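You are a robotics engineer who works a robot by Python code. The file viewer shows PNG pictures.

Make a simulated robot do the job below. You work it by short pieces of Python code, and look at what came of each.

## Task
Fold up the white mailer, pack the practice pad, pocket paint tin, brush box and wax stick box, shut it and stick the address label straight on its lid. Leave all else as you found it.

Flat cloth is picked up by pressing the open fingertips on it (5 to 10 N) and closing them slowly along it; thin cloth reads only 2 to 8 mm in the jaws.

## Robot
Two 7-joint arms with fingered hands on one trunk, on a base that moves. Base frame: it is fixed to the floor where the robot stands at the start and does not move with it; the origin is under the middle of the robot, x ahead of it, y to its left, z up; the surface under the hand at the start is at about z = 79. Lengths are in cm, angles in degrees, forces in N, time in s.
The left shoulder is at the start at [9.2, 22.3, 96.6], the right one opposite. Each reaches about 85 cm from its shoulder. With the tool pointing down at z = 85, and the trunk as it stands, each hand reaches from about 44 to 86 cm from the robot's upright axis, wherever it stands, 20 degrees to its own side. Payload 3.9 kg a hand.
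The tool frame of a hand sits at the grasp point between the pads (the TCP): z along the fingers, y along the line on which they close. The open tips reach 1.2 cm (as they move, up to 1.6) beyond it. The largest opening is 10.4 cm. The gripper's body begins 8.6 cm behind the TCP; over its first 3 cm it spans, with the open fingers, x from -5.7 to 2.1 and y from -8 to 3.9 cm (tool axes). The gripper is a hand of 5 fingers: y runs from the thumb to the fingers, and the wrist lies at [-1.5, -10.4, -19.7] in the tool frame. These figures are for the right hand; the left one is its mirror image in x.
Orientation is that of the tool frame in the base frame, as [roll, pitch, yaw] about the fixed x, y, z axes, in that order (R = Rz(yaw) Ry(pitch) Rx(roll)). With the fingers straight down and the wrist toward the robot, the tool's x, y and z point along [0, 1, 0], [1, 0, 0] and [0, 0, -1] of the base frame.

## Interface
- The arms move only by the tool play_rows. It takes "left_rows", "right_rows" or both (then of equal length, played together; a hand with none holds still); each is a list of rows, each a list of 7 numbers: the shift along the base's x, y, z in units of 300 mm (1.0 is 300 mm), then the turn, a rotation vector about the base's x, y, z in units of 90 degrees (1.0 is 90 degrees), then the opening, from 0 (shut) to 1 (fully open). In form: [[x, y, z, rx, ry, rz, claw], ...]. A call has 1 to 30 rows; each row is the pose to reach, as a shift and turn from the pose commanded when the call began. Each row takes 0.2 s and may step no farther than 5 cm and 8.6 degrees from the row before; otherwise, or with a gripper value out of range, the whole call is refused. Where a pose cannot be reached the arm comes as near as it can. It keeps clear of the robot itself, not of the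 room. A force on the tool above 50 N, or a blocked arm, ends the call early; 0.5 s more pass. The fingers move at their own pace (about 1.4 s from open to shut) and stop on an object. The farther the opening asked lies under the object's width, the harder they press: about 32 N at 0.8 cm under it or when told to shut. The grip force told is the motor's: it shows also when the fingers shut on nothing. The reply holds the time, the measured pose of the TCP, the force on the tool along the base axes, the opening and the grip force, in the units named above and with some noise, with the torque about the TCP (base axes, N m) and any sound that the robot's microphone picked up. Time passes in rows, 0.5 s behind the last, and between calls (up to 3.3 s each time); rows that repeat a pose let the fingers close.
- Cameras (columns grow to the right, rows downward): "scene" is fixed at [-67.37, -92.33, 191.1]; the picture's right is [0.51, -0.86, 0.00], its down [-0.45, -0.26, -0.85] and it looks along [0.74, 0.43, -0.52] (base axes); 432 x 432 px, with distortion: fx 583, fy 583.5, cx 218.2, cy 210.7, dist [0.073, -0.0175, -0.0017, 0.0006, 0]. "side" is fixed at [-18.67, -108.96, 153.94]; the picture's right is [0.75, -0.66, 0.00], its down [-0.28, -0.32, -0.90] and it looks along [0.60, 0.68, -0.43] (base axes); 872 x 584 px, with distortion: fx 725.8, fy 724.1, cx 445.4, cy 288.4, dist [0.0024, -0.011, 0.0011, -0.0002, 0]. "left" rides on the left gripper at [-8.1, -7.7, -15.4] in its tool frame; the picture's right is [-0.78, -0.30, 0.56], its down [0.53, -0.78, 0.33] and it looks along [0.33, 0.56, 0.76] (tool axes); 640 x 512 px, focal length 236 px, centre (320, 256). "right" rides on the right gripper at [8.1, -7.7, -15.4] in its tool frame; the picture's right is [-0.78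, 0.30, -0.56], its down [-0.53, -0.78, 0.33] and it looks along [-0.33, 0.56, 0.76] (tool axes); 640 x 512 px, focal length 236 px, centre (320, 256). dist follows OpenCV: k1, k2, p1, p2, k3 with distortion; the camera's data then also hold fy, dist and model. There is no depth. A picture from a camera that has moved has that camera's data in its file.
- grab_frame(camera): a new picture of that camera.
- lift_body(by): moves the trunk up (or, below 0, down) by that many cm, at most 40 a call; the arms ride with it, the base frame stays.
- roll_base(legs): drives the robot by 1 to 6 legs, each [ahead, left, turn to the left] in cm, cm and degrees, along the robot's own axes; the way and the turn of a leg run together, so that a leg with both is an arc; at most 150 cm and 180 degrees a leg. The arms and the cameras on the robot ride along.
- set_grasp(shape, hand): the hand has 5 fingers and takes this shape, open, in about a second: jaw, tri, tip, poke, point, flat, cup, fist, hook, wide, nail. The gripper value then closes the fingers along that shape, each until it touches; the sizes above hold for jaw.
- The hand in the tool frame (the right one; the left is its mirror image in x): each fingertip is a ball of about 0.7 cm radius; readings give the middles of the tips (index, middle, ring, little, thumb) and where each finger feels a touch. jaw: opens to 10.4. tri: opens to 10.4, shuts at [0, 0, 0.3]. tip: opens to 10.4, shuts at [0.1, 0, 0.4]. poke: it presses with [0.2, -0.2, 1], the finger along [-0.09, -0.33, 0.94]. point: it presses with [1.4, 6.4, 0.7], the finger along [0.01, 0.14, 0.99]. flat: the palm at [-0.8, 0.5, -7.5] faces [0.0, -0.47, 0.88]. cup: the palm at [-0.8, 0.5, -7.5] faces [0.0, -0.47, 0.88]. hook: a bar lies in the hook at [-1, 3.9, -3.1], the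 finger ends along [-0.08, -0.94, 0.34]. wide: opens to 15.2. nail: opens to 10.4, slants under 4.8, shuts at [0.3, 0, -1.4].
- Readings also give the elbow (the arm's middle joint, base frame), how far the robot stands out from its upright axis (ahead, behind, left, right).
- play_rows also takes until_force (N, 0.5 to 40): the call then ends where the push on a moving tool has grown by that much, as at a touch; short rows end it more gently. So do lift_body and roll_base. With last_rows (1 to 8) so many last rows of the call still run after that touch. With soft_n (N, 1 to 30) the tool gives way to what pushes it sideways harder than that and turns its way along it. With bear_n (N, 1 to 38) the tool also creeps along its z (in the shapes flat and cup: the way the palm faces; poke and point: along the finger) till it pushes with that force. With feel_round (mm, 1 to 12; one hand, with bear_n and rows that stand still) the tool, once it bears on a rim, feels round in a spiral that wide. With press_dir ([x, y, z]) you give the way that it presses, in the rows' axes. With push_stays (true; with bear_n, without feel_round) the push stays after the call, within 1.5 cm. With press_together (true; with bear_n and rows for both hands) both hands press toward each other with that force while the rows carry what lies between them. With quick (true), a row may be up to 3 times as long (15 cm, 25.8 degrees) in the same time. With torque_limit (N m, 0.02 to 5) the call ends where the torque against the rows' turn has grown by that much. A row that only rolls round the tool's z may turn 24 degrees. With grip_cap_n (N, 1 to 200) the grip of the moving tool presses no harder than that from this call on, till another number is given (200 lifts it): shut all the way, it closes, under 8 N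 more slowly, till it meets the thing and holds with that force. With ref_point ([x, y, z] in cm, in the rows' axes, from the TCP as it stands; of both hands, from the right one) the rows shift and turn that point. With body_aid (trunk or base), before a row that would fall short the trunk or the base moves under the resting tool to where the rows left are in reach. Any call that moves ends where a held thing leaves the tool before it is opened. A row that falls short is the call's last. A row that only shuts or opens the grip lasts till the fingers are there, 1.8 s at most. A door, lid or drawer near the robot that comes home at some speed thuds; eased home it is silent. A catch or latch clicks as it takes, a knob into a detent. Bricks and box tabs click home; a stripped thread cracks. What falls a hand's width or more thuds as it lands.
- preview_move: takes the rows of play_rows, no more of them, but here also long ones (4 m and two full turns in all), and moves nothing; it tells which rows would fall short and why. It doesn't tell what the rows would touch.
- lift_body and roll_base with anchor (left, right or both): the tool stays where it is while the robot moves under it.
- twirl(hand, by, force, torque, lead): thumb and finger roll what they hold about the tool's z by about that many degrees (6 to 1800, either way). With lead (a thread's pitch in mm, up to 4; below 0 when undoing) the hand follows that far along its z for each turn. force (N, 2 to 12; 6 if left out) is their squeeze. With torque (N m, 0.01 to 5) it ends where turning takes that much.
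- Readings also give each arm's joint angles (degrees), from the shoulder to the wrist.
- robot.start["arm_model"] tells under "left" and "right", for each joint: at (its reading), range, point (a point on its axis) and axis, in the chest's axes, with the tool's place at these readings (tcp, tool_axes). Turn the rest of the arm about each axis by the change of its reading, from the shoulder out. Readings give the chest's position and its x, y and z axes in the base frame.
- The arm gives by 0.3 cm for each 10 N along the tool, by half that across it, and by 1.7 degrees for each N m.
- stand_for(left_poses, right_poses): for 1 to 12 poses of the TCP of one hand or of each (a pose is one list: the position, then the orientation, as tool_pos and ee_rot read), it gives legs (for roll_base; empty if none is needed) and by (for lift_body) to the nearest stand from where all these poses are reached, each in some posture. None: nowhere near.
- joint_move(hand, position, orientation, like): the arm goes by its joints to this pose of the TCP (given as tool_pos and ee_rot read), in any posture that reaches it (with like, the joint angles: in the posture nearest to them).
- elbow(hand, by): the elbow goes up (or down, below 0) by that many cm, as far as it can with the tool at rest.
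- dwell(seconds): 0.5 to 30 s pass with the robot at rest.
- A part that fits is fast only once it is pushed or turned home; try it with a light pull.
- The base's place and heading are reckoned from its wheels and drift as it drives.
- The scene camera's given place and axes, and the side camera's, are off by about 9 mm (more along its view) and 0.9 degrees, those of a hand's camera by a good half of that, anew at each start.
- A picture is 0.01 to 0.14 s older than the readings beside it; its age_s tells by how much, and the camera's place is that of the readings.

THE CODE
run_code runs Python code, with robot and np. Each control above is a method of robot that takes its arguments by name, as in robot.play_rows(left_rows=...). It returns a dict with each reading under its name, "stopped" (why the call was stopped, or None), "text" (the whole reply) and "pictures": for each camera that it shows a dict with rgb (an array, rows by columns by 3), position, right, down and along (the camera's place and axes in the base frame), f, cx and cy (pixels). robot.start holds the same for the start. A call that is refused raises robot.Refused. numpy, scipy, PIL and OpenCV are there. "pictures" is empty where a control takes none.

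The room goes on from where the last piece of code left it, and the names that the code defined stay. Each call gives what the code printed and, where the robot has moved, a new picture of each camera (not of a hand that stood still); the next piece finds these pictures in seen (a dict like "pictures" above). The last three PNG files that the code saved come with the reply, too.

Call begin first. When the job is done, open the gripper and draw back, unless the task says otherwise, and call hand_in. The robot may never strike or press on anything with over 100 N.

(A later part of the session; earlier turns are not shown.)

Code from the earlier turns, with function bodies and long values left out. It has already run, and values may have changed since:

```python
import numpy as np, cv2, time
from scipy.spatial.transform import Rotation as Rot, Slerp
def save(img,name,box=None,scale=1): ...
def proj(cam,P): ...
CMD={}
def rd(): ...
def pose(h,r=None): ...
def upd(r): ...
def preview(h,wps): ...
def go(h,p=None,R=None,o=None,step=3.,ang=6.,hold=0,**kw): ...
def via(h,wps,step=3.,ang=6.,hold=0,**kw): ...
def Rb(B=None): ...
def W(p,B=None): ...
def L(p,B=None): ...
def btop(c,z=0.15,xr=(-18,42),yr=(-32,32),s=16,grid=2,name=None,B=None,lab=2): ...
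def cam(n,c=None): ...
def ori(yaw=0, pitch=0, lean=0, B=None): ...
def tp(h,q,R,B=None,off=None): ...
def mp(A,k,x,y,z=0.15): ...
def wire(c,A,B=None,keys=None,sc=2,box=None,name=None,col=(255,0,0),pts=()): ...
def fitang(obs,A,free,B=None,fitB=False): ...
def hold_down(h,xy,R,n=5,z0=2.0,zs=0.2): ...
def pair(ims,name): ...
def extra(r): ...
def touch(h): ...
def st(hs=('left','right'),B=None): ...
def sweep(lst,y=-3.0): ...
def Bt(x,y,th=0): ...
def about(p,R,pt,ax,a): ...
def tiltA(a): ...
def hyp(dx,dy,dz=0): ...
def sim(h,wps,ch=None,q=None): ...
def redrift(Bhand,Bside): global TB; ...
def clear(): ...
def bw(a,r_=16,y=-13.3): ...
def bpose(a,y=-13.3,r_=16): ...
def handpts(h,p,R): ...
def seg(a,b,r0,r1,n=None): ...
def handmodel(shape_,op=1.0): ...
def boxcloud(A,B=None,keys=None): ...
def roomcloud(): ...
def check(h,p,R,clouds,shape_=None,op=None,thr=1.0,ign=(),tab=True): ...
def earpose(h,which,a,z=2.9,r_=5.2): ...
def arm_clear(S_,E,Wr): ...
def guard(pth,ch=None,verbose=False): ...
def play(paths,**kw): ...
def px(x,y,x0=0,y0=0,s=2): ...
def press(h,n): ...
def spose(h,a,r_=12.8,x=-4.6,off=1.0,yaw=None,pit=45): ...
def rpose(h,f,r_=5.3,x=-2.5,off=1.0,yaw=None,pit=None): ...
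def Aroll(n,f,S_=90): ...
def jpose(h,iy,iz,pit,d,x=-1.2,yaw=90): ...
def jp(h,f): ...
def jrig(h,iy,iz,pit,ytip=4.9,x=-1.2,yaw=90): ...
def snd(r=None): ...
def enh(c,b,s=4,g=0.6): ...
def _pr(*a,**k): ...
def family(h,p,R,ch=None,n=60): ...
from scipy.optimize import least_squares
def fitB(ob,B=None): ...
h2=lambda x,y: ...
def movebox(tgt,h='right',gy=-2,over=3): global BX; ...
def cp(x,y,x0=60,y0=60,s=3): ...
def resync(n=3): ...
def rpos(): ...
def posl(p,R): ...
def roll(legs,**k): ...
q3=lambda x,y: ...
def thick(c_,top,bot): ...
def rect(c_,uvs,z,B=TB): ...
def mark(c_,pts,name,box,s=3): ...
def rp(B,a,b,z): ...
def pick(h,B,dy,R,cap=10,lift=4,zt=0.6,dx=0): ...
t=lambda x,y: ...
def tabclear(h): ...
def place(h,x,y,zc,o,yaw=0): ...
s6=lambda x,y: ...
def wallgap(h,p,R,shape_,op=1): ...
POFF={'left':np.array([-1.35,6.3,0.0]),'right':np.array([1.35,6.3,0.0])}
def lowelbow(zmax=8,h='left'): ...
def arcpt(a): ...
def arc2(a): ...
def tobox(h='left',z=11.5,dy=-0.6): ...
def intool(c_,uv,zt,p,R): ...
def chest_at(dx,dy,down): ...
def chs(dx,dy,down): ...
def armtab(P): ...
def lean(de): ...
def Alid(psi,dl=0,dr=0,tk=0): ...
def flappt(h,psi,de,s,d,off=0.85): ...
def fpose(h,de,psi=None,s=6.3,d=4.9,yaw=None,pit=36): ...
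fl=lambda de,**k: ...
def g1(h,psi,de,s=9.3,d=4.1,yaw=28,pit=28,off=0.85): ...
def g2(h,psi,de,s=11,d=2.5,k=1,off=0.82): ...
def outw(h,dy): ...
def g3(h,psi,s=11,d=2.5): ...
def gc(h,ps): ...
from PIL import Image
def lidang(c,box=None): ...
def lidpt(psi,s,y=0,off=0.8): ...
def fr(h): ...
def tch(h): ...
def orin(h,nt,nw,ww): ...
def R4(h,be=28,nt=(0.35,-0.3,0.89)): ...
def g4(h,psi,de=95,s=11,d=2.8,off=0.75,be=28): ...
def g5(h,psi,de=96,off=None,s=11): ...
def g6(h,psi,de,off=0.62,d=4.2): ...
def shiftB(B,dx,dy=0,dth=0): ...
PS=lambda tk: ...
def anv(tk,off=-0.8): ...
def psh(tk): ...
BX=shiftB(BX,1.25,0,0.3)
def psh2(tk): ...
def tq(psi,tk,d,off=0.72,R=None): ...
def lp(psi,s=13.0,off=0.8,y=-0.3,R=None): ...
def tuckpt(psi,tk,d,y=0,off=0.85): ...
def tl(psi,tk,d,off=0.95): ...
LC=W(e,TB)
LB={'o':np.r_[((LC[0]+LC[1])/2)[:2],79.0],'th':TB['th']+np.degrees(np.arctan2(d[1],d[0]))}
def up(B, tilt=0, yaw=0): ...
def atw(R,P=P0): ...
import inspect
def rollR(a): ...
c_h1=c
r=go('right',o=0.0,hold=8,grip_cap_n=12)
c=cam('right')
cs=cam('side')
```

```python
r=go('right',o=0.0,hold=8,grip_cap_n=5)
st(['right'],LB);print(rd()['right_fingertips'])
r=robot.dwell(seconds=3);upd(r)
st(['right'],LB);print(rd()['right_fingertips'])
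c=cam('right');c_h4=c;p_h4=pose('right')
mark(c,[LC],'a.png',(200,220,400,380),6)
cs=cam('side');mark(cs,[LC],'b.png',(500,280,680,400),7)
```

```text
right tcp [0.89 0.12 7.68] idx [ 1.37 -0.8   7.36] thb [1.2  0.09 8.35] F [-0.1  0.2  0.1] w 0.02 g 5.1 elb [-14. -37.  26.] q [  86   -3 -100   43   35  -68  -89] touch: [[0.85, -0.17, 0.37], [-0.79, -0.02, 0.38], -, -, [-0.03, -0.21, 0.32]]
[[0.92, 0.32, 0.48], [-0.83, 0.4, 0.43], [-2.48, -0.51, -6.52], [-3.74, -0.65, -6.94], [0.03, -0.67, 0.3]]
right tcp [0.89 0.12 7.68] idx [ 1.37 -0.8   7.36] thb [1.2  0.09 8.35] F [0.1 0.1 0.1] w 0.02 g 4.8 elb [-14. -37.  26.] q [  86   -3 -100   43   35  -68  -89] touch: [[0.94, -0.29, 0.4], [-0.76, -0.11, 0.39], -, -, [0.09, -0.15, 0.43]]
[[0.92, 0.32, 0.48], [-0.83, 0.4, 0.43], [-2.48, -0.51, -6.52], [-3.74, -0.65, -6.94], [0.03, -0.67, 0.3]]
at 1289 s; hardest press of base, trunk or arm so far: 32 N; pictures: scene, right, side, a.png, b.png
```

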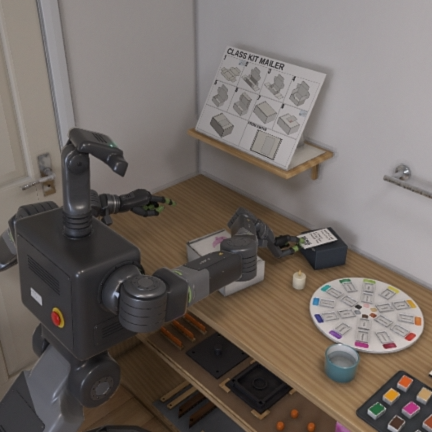

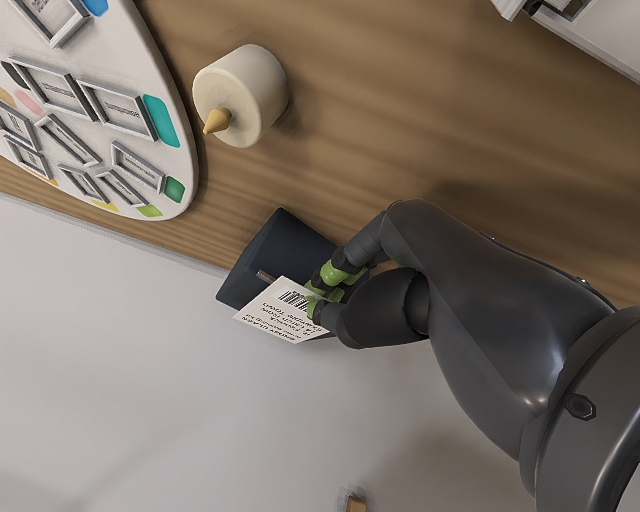

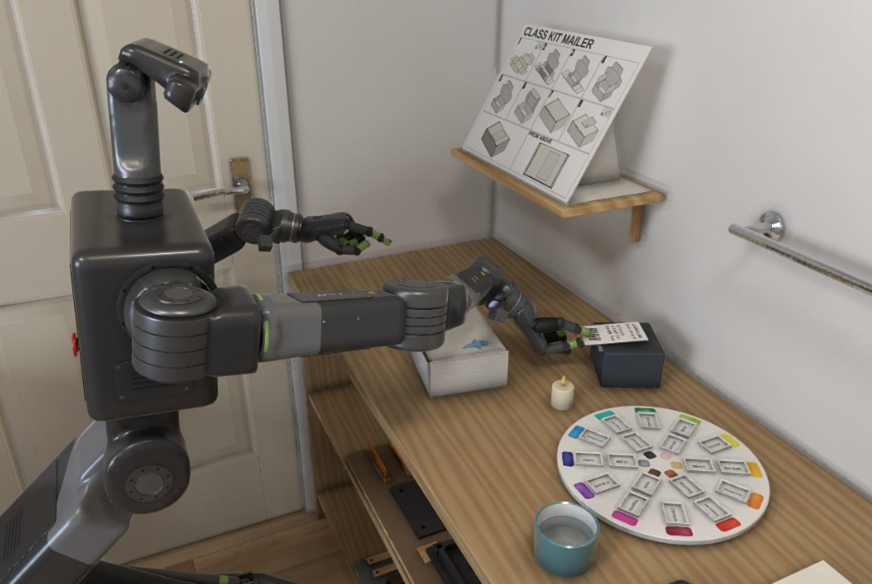

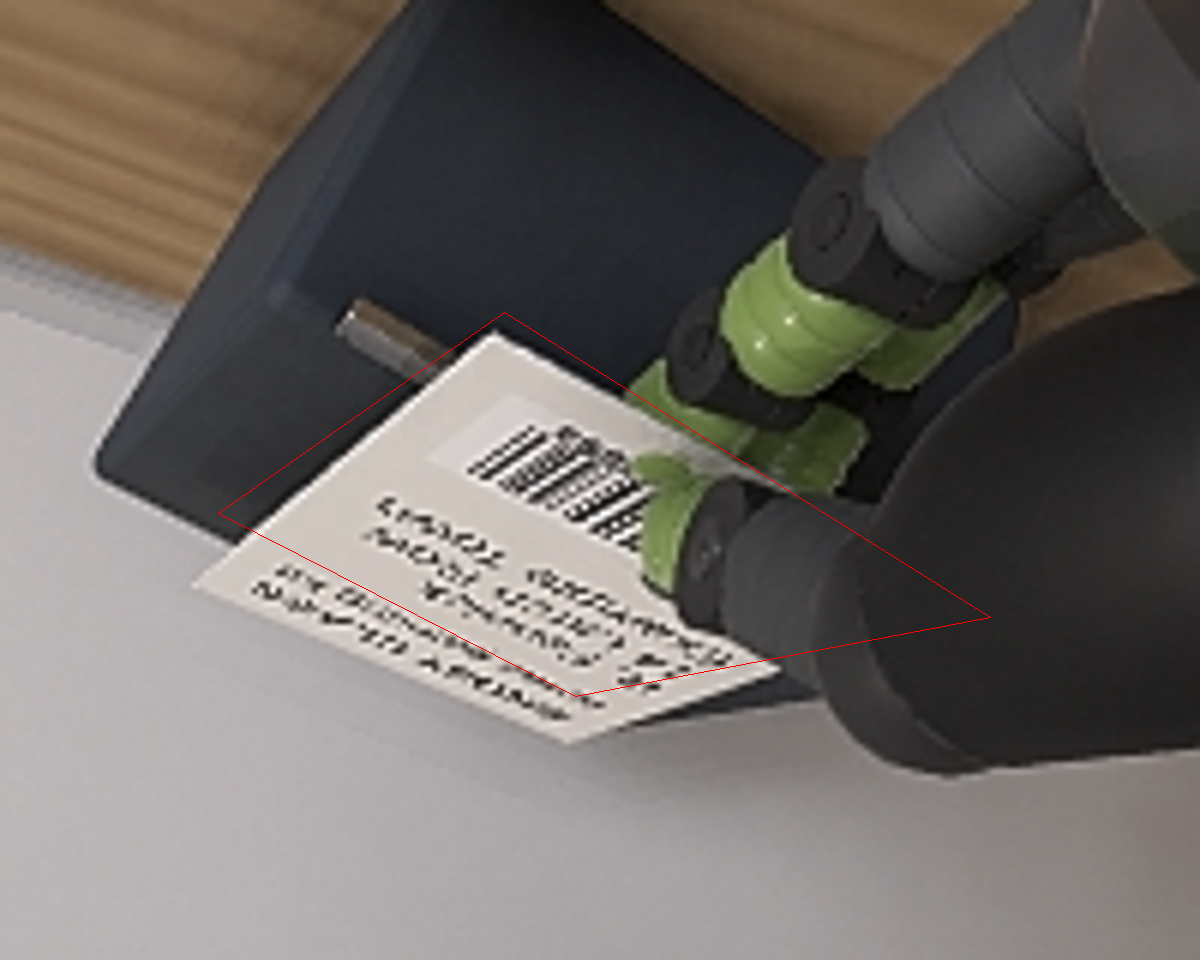

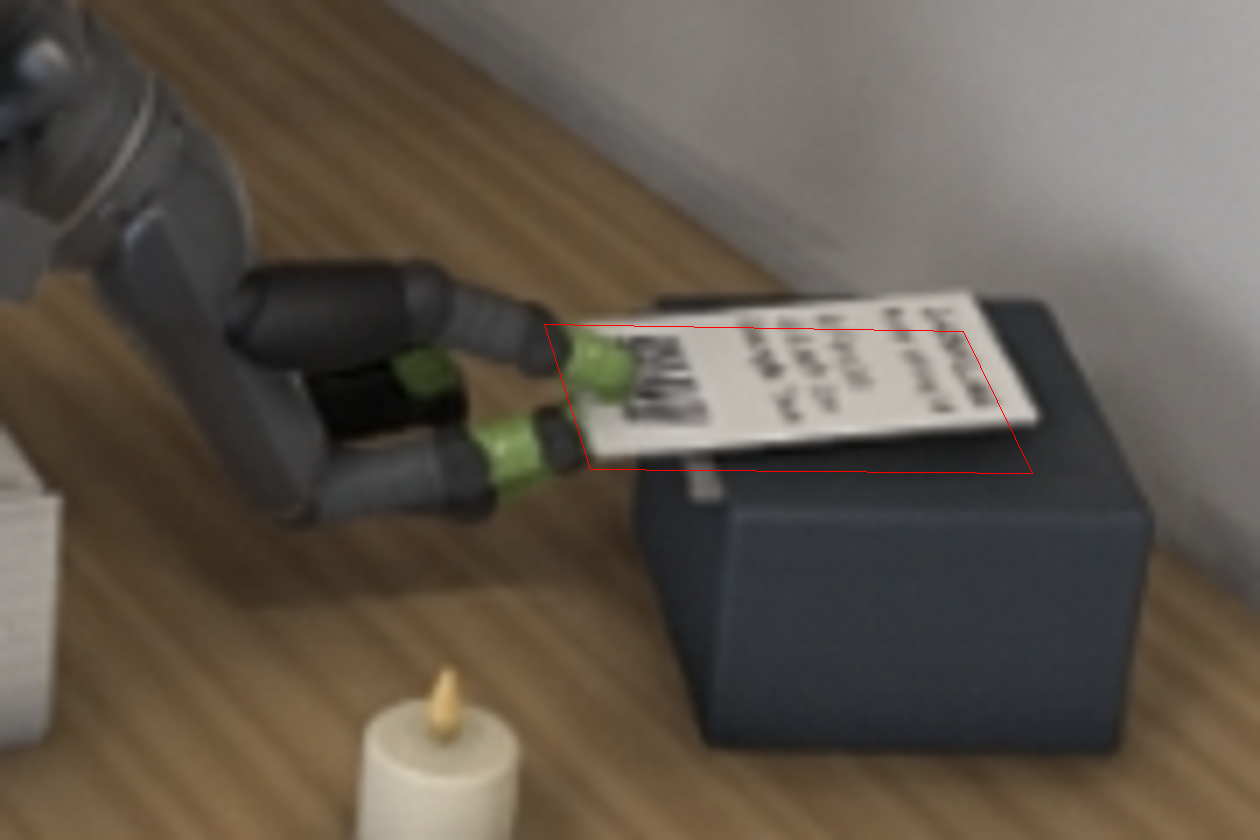

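```python
r=via('right',[(W([0.4,0.05,10],LB),up(LB,0)),(W([-1,0.05,14],LB),up(LB,0))],step=0.7,ang=2,hold=3)
st(['right'],LB);print(rd()['right_fingertips'])
c=cam('right');c_h5=c;p_h5=pose('right')
cs=cam('side');cs_5=cs
save(c['rgb'],'a.png',(210,250,360,370),8)
save(cs['rgb'],'b.png',(540,260,670,350),10)
cl=cam('left');cl_5=cl
save(cl['rgb'],'c.png',(340,100,520,240),7)
```

```text
right tcp [-0.81  0.09 13.82] idx [-0.37 -0.87 13.4 ] thb [-0.51  0.06 14.49] F [ 0.2 -0.  -0.1] w 0.02 g 5.0 elb [-14. -39.  28.] q [ 89   1 -92  55  33 -78 -92] touch: [[0.93, -0.23, 0.43], [-0.84, -0.16, 0.41], -, -, [0.0, -0.2, 0.4]]
[[0.96, 0.42, 0.45], [-0.83, 0.4, 0.43], [-2.48, -0.51, -6.52], [-3.74, -0.65, -6.94], [0.03, -0.67, 0.3]]
at 1292 s; hardest press of base, trunk or arm so far: 32 N; pictures: scene, right, side, a.png, b.png, c.png
```

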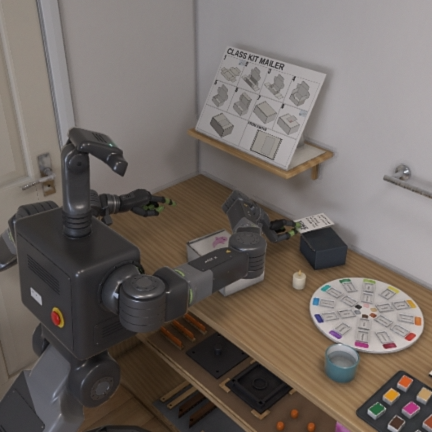

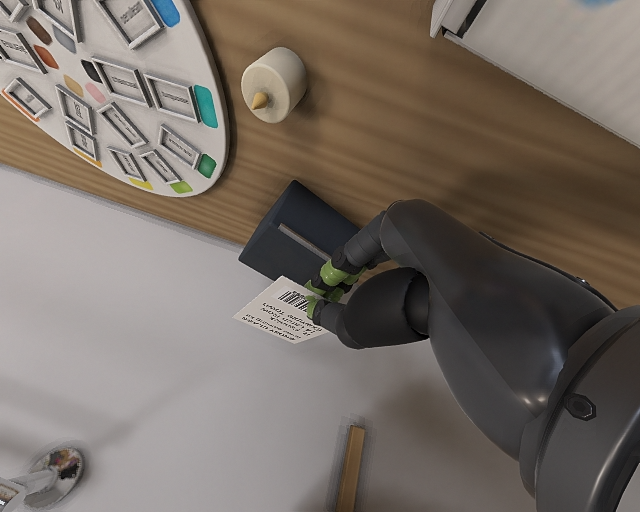

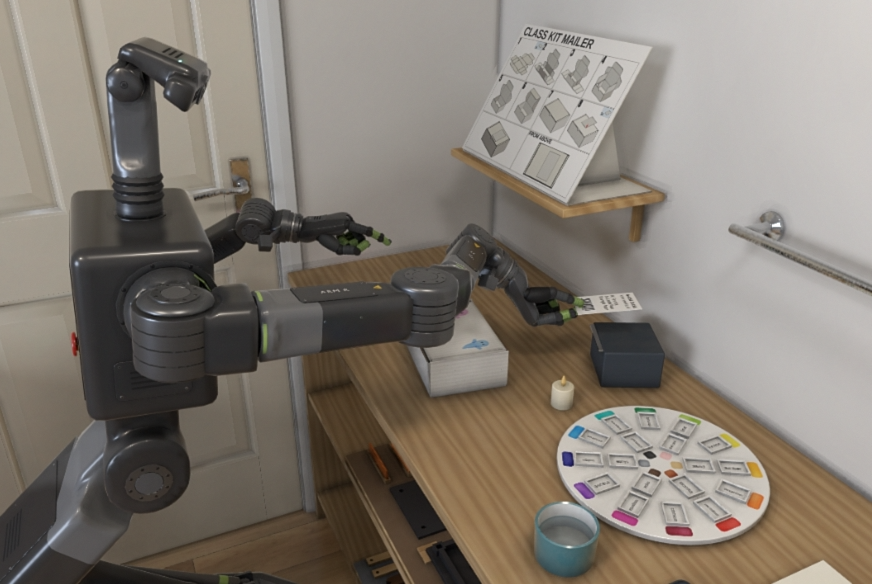

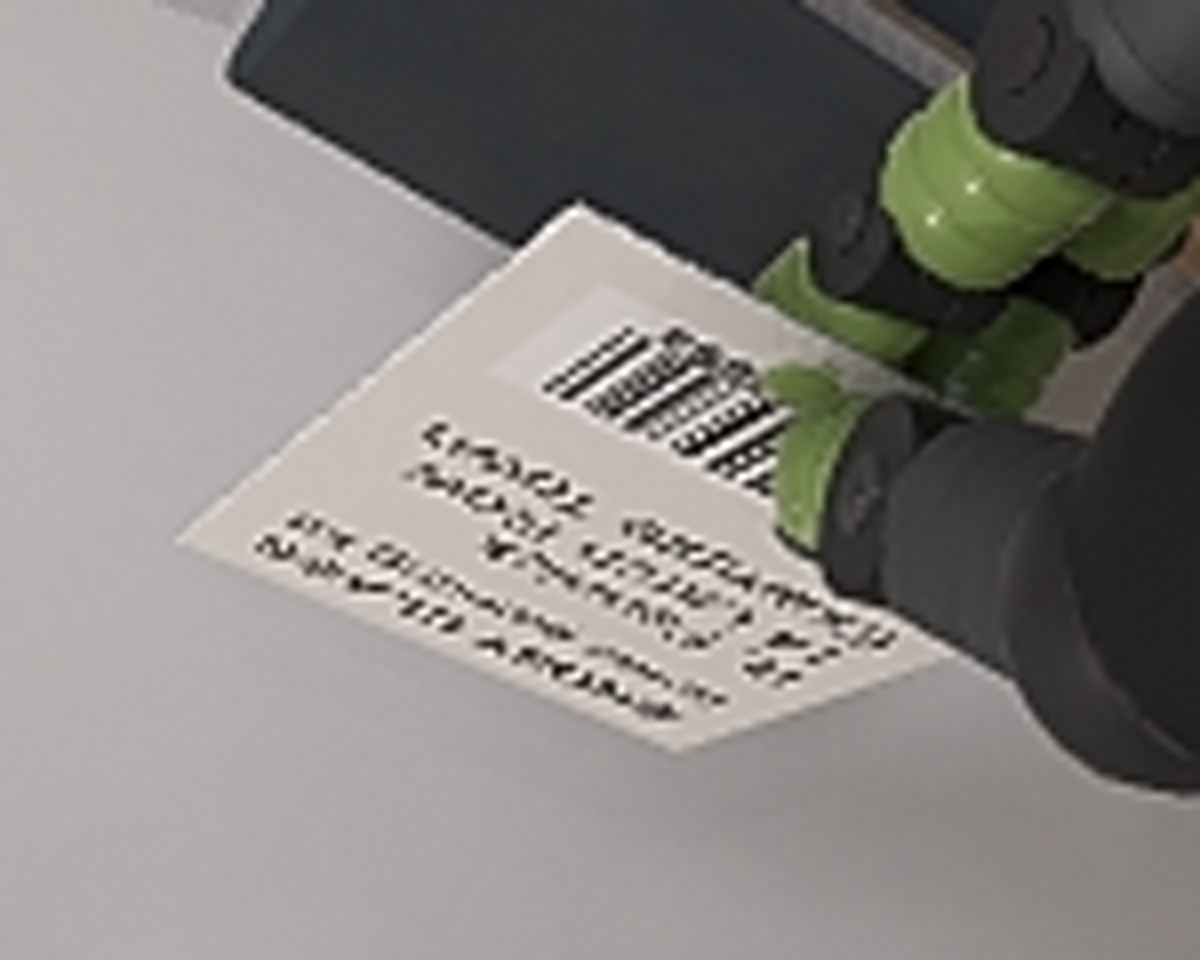

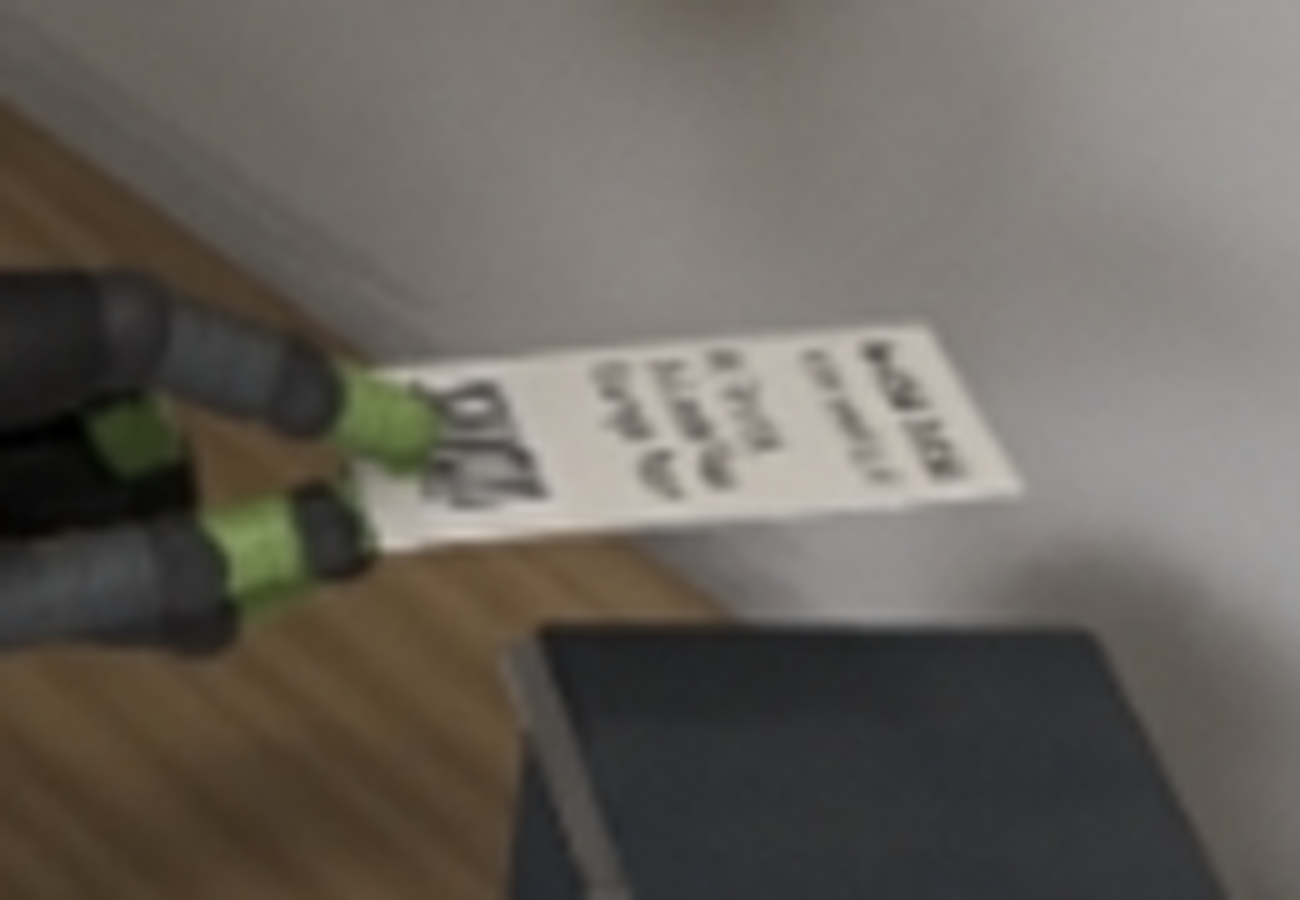

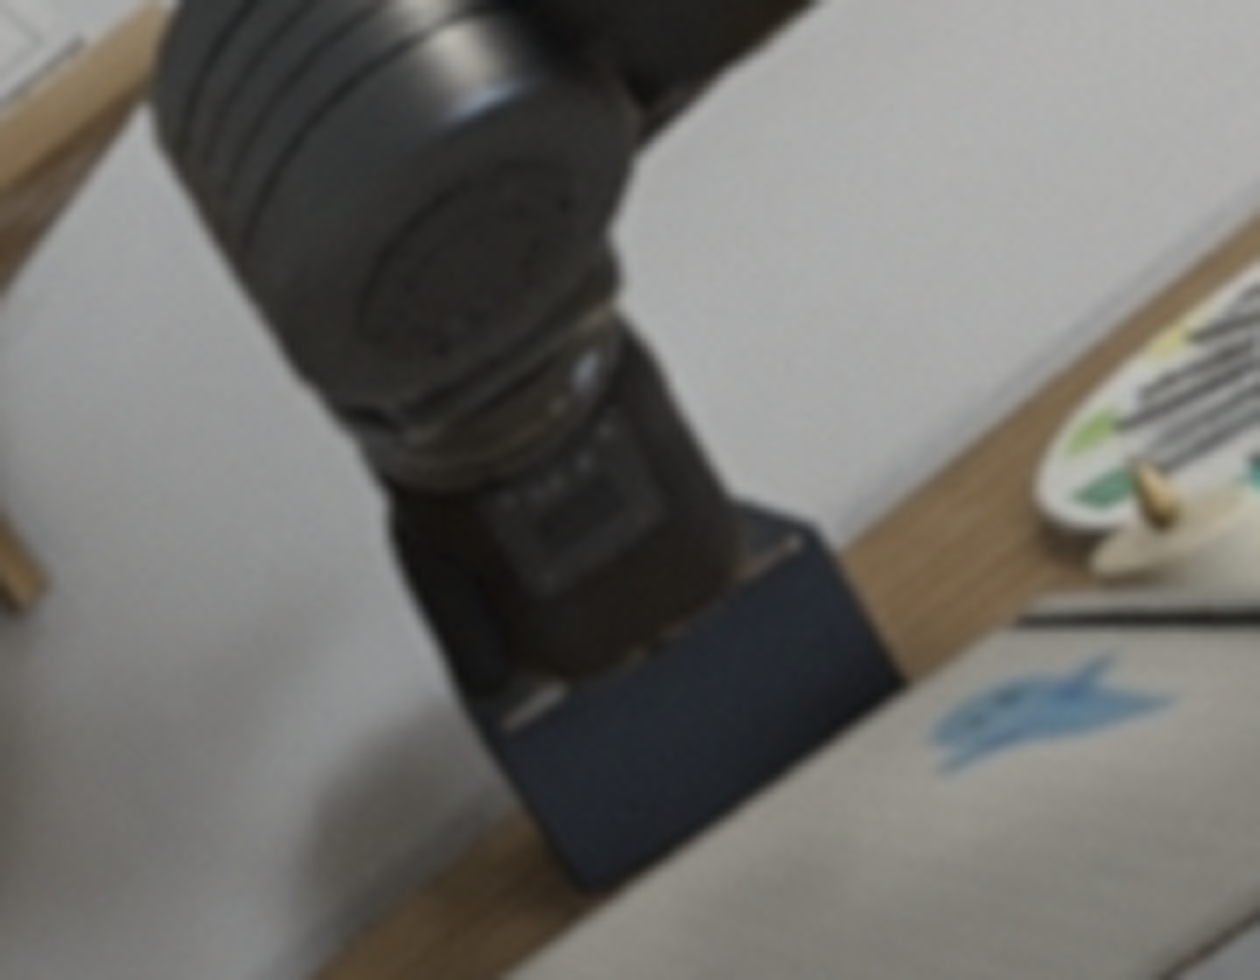

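```python
def cpx(x,y,x0,y0,s): return np.array([x0+(x+0.5)/s-0.5,y0+(y+0.5)/s-0.5])
print(cp(580,202,210,250,8),cpx(580,202,210,250,8))
LL,LW=11.4,7.5
def lcorn(LL=LL,LW=LW): return {'nr':[0,-LW/2,0],'fr':[LL,-LW/2,0],'fl':[LL,LW/2,0],'nl':[0,LW/2,0]}
M_up=Rot.from_matrix(np.array([[0,-1,0],[0,0,-1],[1,0,0]]).T)  # tool in label frame
def labpose(x,p,R):
    # x: offset in nominal label axes + euler
    Rn=R*M_up.inv()
    return p+Rn.apply(x[:3]),Rn*Rot.from_euler('xyz',x[3:6],degrees=True)
def fitlab(ob,size=False):
    def f(x):
        C=lcorn(*(x[6:8] if size else (LL,LW)));res=[]
        for c_,(p,R),uv,k,w in ob:
            o,Rl=labpose(x,p,R);res.append(w*(np.asarray(proj(c_,o+Rl.apply(C[k]))).ravel()[:2]-uv))
        # contact plane prior
        o=np.array(x[:3]);Rl=Rot.from_euler('xyz',x[3:6],degrees=True)
        res.append([10*Rl.inv().apply(np.array([0.4,0,0.2])-o)[2]])
        return np.concatenate(res)
    s=least_squares(f,[-0.9,0,0.1,0,-5,0]+([LL,LW] if size else []));print(s.x.round(2),s.fun.round(1));return s.x
obR=[(c_h5,p_h5,cpx(580,202,210,250,8),'nr',1),(c_h5,p_h5,cpx(174,542,210,250,8),'fr',1),(c_h5,p_h5,cpx(680,753,210,250,8),'fl',1)]
obS=[(cs_5,p_h5,cpx(383,553,540,260,10),'nr',.7),(cs_5,p_h5,cpx(1025,494,540,260,10),'fr',.7),(cs_5,p_h5,cpx(928,322,540,260,10),'fl',.7)]
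xa=fitlab(obR);xb=fitlab(obR+obS);xc=fitlab(obR+obS,True);xd=fitlab(obS)
```

```text
(282.0625, 274.8125) [282.06 274.81]
[-0.85 -0.1   0.09 -3.02 -5.92  1.17] [ 0.  -0.1  0.3  0.2 -0.3 -0.2 -0.1]
[-0.84 -0.1   0.09 -2.9  -5.97  1.2 ] [ 0.  -0.1  0.3  0.3 -0.3  0.1 -0.  -0.1  0.1  0.2 -0.   0.6 -0.2]
[-0.8  -0.04  0.08 -2.92 -6.08  0.93 11.34  7.59] [ 0.  -0.  -0.   0.1  0.   0.2  0.1 -0.1 -0.   0.2 -0.1  0.5 -0. ]
[-0.81  0.04  0.06 -1.92 -6.37  1.11] [-0. -0.  0.  0. -0. -0.  0.]
at 1292 s; hardest press of base, trunk or arm so far: 32 N; pictures: none, as the robot has not moved
```

```python
XL=xb.copy()
def lab2tool(far,slope,yaw=0,roll_=0,B=None,x=None):
    # far: box-frame position of the middle of the label's far edge
    B=B or BX;x=XL if x is None else x
    Rl=Rb(B)*Rot.from_euler('z',yaw,degrees=True)*Rot.from_euler('y',slope,degrees=True)*Rot.from_euler('x',roll_,degrees=True)
    o=W(far,B)-Rl.apply([LL,0,0])
    Rn=Rl*Rot.from_euler('xyz',x[3:6],degrees=True).inv()
    return o-Rn.apply(x[:3]),Rn*M_up
wps=[(W([-5,0,17],LB),up(LB,4)),lab2tool([9,-4,16],6,-6),lab2tool([5.7,-1.9,13],12),lab2tool([5.7,-1.9,7.5],13)]
for p,R in wps:print(L(p,BX))
sim('right',wps);preview('right',wps)
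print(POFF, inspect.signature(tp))
for hd in(-60,-75,-90):
    R=ori(hd,15,0,BX);pw=tp('left',[4.5,-1.9,8],R,BX)
    pw=pw[0] if isinstance(pw,tuple) else pw
    print(hd,'cam',L(pw+R.apply([-8.1,-7.7,-15.4]),BX))
    p0,R0_=CMD['left']
    from scipy.spatial.transform import Slerp
    sl=Slerp([0,1],Rot.concatenate([R0_,R]))
    sim('left',[(p0+(pw+[0,0,4]-p0)*t,sl(t)) for t in(.33,.66,1)]+[(pw,R)])
```

```text
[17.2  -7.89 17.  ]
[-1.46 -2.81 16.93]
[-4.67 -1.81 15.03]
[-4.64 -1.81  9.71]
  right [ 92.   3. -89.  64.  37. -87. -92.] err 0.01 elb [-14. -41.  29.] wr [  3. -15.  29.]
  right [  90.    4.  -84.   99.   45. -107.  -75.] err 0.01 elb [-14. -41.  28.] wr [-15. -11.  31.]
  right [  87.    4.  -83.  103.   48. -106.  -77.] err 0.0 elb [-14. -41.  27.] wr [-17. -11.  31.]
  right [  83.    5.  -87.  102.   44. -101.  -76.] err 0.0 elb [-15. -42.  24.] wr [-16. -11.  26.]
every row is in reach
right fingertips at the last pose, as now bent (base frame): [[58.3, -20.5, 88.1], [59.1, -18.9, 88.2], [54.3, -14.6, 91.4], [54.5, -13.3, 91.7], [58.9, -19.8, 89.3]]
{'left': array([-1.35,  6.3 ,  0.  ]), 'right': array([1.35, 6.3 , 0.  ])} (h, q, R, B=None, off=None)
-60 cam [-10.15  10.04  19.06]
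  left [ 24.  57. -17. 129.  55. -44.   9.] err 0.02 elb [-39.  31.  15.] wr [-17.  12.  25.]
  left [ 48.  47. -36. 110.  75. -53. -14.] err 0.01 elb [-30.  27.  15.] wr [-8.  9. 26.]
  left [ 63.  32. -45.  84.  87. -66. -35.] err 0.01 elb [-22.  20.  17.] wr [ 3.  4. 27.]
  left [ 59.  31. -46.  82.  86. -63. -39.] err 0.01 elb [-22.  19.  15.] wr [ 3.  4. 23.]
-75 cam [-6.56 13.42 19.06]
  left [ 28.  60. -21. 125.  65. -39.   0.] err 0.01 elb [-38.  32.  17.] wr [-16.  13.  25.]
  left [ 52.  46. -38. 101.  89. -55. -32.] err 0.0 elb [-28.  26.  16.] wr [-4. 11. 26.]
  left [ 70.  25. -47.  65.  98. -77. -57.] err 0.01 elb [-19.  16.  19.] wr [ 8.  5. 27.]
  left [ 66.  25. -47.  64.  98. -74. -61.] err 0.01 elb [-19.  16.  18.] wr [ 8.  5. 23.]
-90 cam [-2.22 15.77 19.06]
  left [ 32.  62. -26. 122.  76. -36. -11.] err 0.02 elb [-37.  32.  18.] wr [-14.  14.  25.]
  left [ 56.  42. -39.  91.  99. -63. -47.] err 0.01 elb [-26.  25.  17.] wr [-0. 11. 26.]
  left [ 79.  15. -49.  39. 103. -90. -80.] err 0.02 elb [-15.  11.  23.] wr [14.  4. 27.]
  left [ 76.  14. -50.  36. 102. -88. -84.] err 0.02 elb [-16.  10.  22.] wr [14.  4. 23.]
at 1292 s; hardest press of base, trunk or arm so far: 32 N; pictures: scene, side
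```

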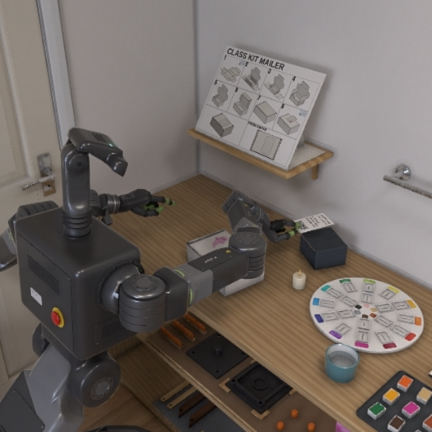

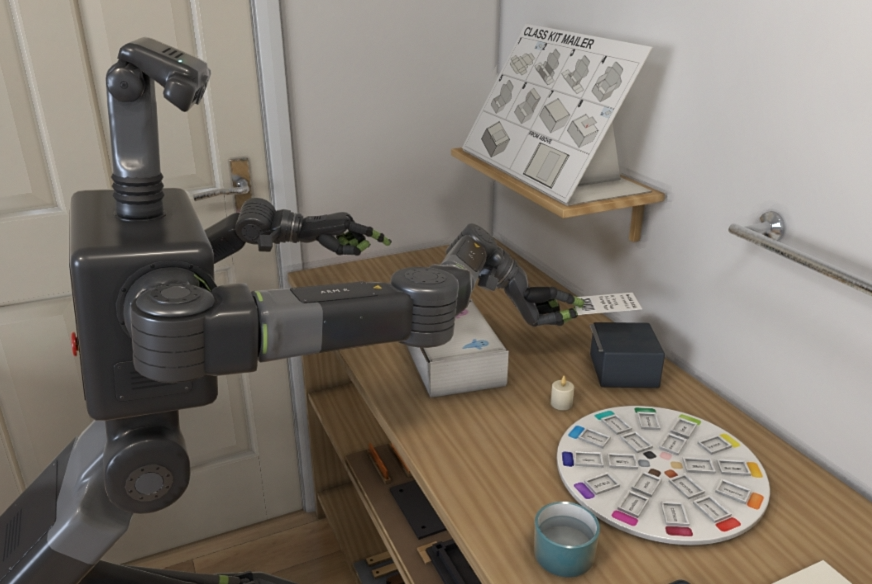

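```python
via('right',wps[:1],step=1.5,ang=3)
r=robot.elbow(hand='right',by=9);upd(r);st(['right'],BX)
preview('right',wps[1:])
via('right',wps[1:3],step=1.5,ang=3,hold=3)
st(['right'],BX);print(rd()['right_fingertips'])
c=cam('right');c_h6=c;p_h6=pose('right')
def labpoly(p,R,x=None):
    o,Rl=labpose(XL if x is None else x,p,R);return [o+Rl.apply(v) for v in lcorn().values()]
wire(c,Alid(91,88,88,90),BX,sc=2,name='a.png')
mark(c,[labpoly(*p_h6)],'b.png',(210,250,360,370),8)
```

```text
right tcp [17.22 -7.76 16.84] idx [17.33 -8.73 16.39] thb [17.52 -7.93 17.56] F [ 0.4 -0.1 -0.7] w 0.02 g 4.8 elb [-15. -38.  39.] q [ 110   -2 -122   64   66  -71  -78] touch: [[0.87, -0.08, 0.36], [-0.74, -0.04, 0.33], -, -, [0.04, -0.05, 0.34]]
every row is in reach
right fingertips at the last pose, as now bent (base frame): [[58.3, -20.4, 88.2], [59.1, -18.9, 88.2], [54.3, -14.6, 91.3], [54.6, -13.4, 91.7], [58.8, -19.9, 89.3]]
right tcp [-4.63 -1.78 15.  ] idx [-4.41 -2.67 14.44] thb [-4.14 -1.9  15.61] F [-0.3  0.4 -0.4] w 0.02 g 4.9 elb [-15. -40.  41.] q [ 113    2 -108  104   70  -82  -62] touch: [[0.89, -0.09, 0.4], [-0.95, -0.12, 0.35], -, -, [0.13, -0.12, 0.44]]
[[0.9, 0.42, 0.4], [-0.93, 0.58, 0.42], [-2.49, -0.38, -6.53], [-3.69, -0.62, -6.96], [0.08, -0.74, 0.28]]
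at 1298 s; hardest press of base, trunk or arm so far: 32 N; pictures: scene, right, side, a.png, b.png
```

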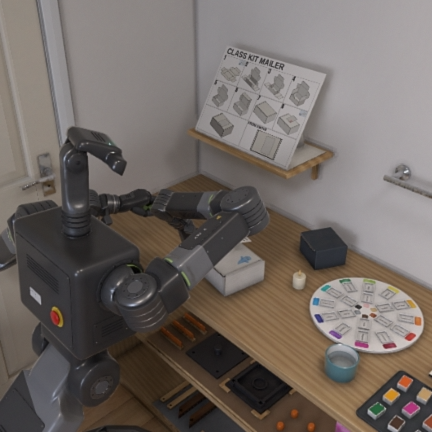

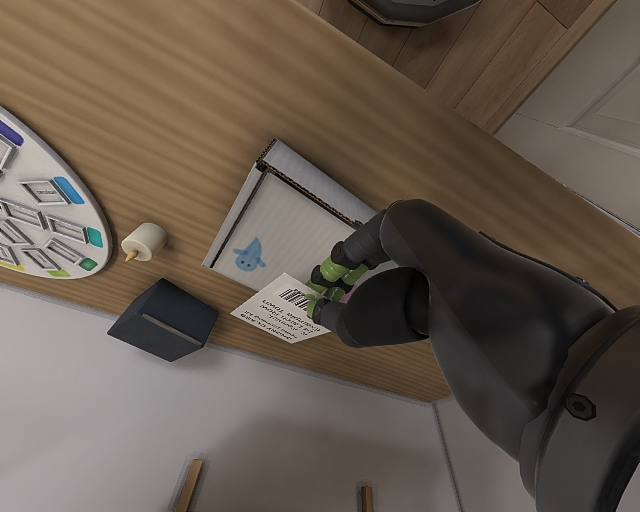

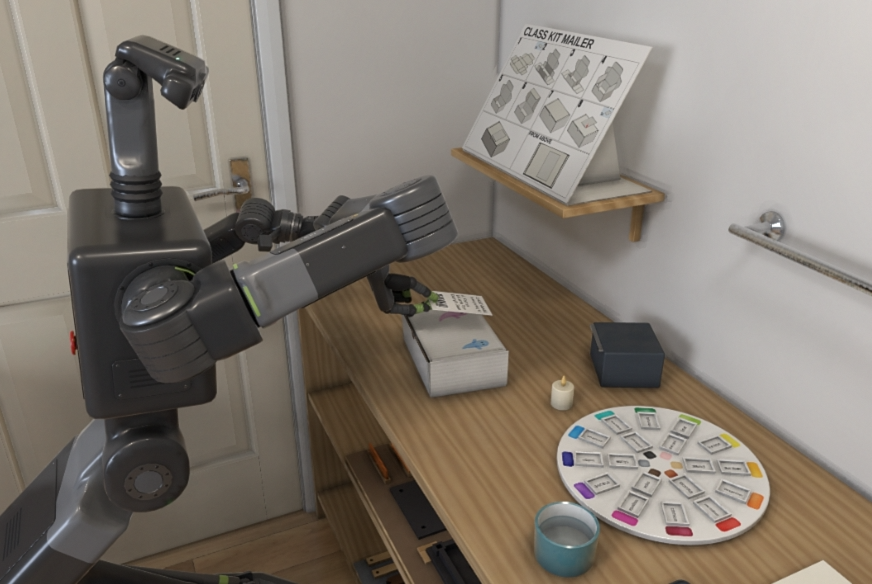

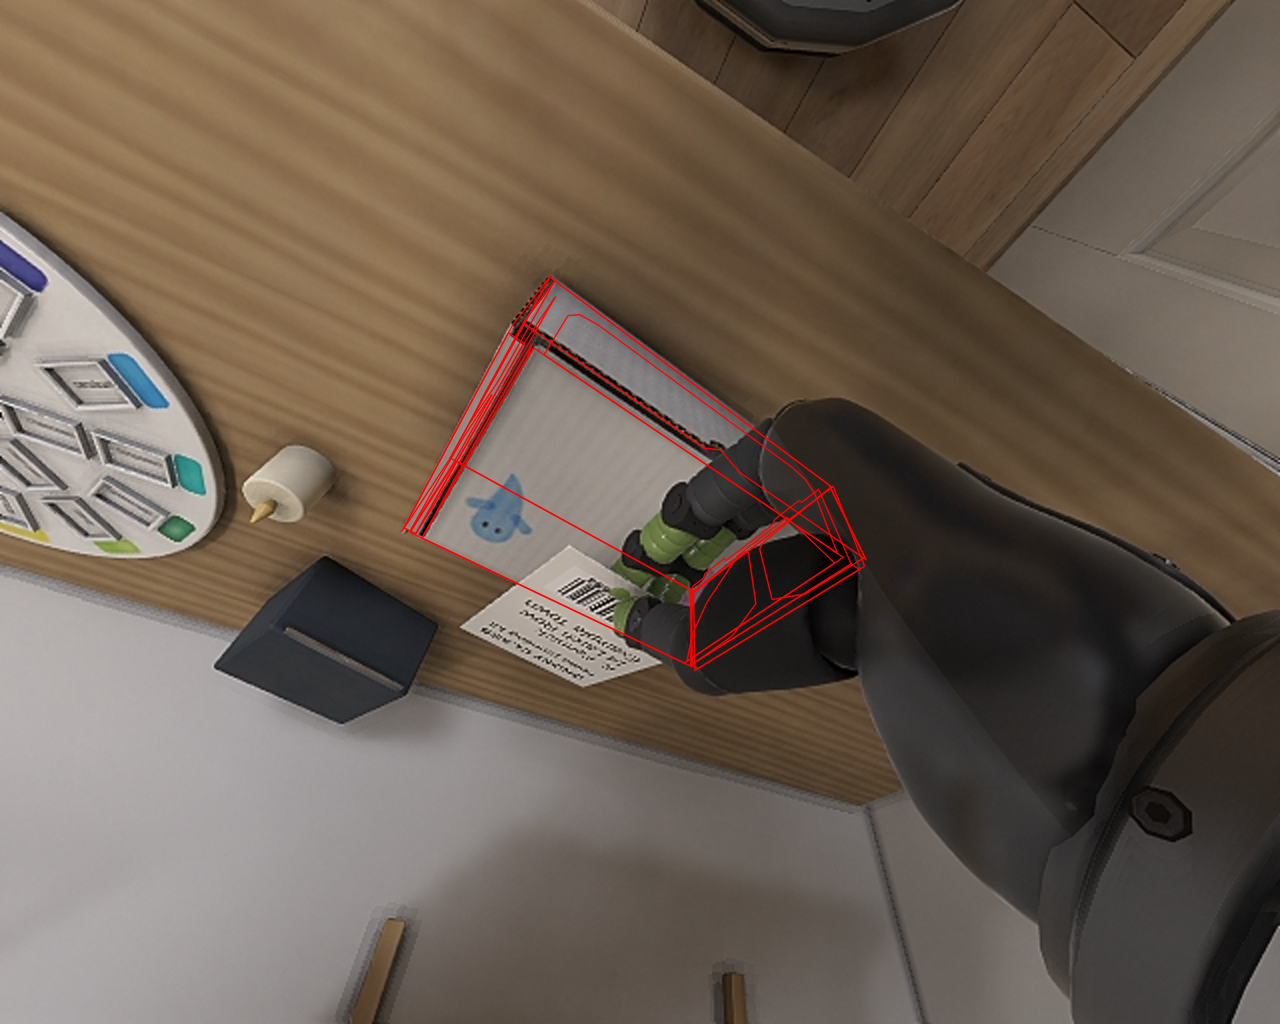

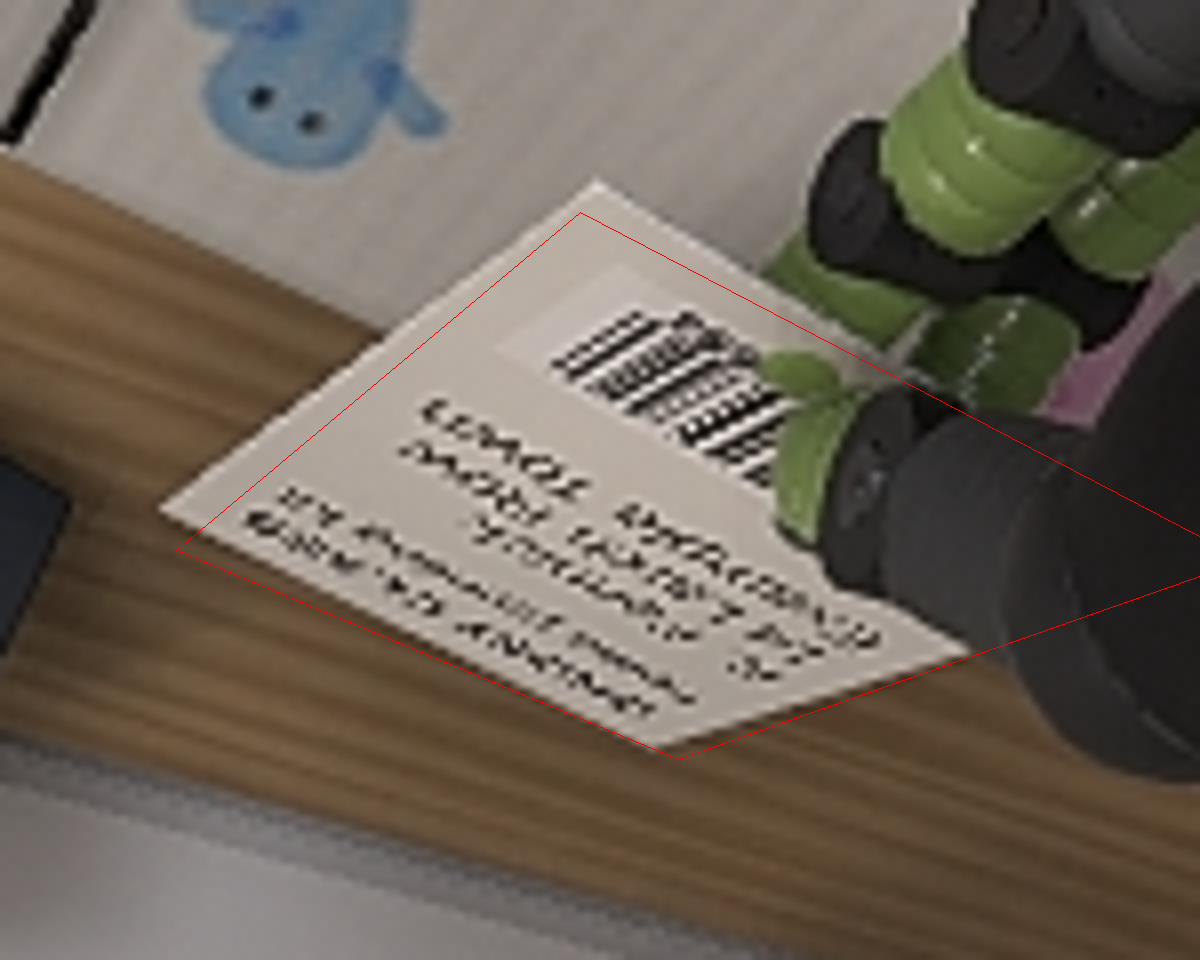

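```python
cs=cam('side');cs_6=cs;cl=cam('left');cl_6=cl
ims=[btop(cc_,7.25,(-10,10),(-13,13),24,2,None,BX) for cc_ in(c_h1,c_h6,cl_6,cs_6)]
Image.fromarray(np.vstack([np.hstack(ims[:2]),np.hstack(ims[2:])])).save('a.png')
save(cs['rgb'],'b.png',(390,260,520,350),10)
save(cl['rgb'],'c.png',(340,60,620,300),5)
```

```text
at 1298 s; hardest press of base, trunk or arm so far: 32 N; pictures: a.png, b.png, c.png
```

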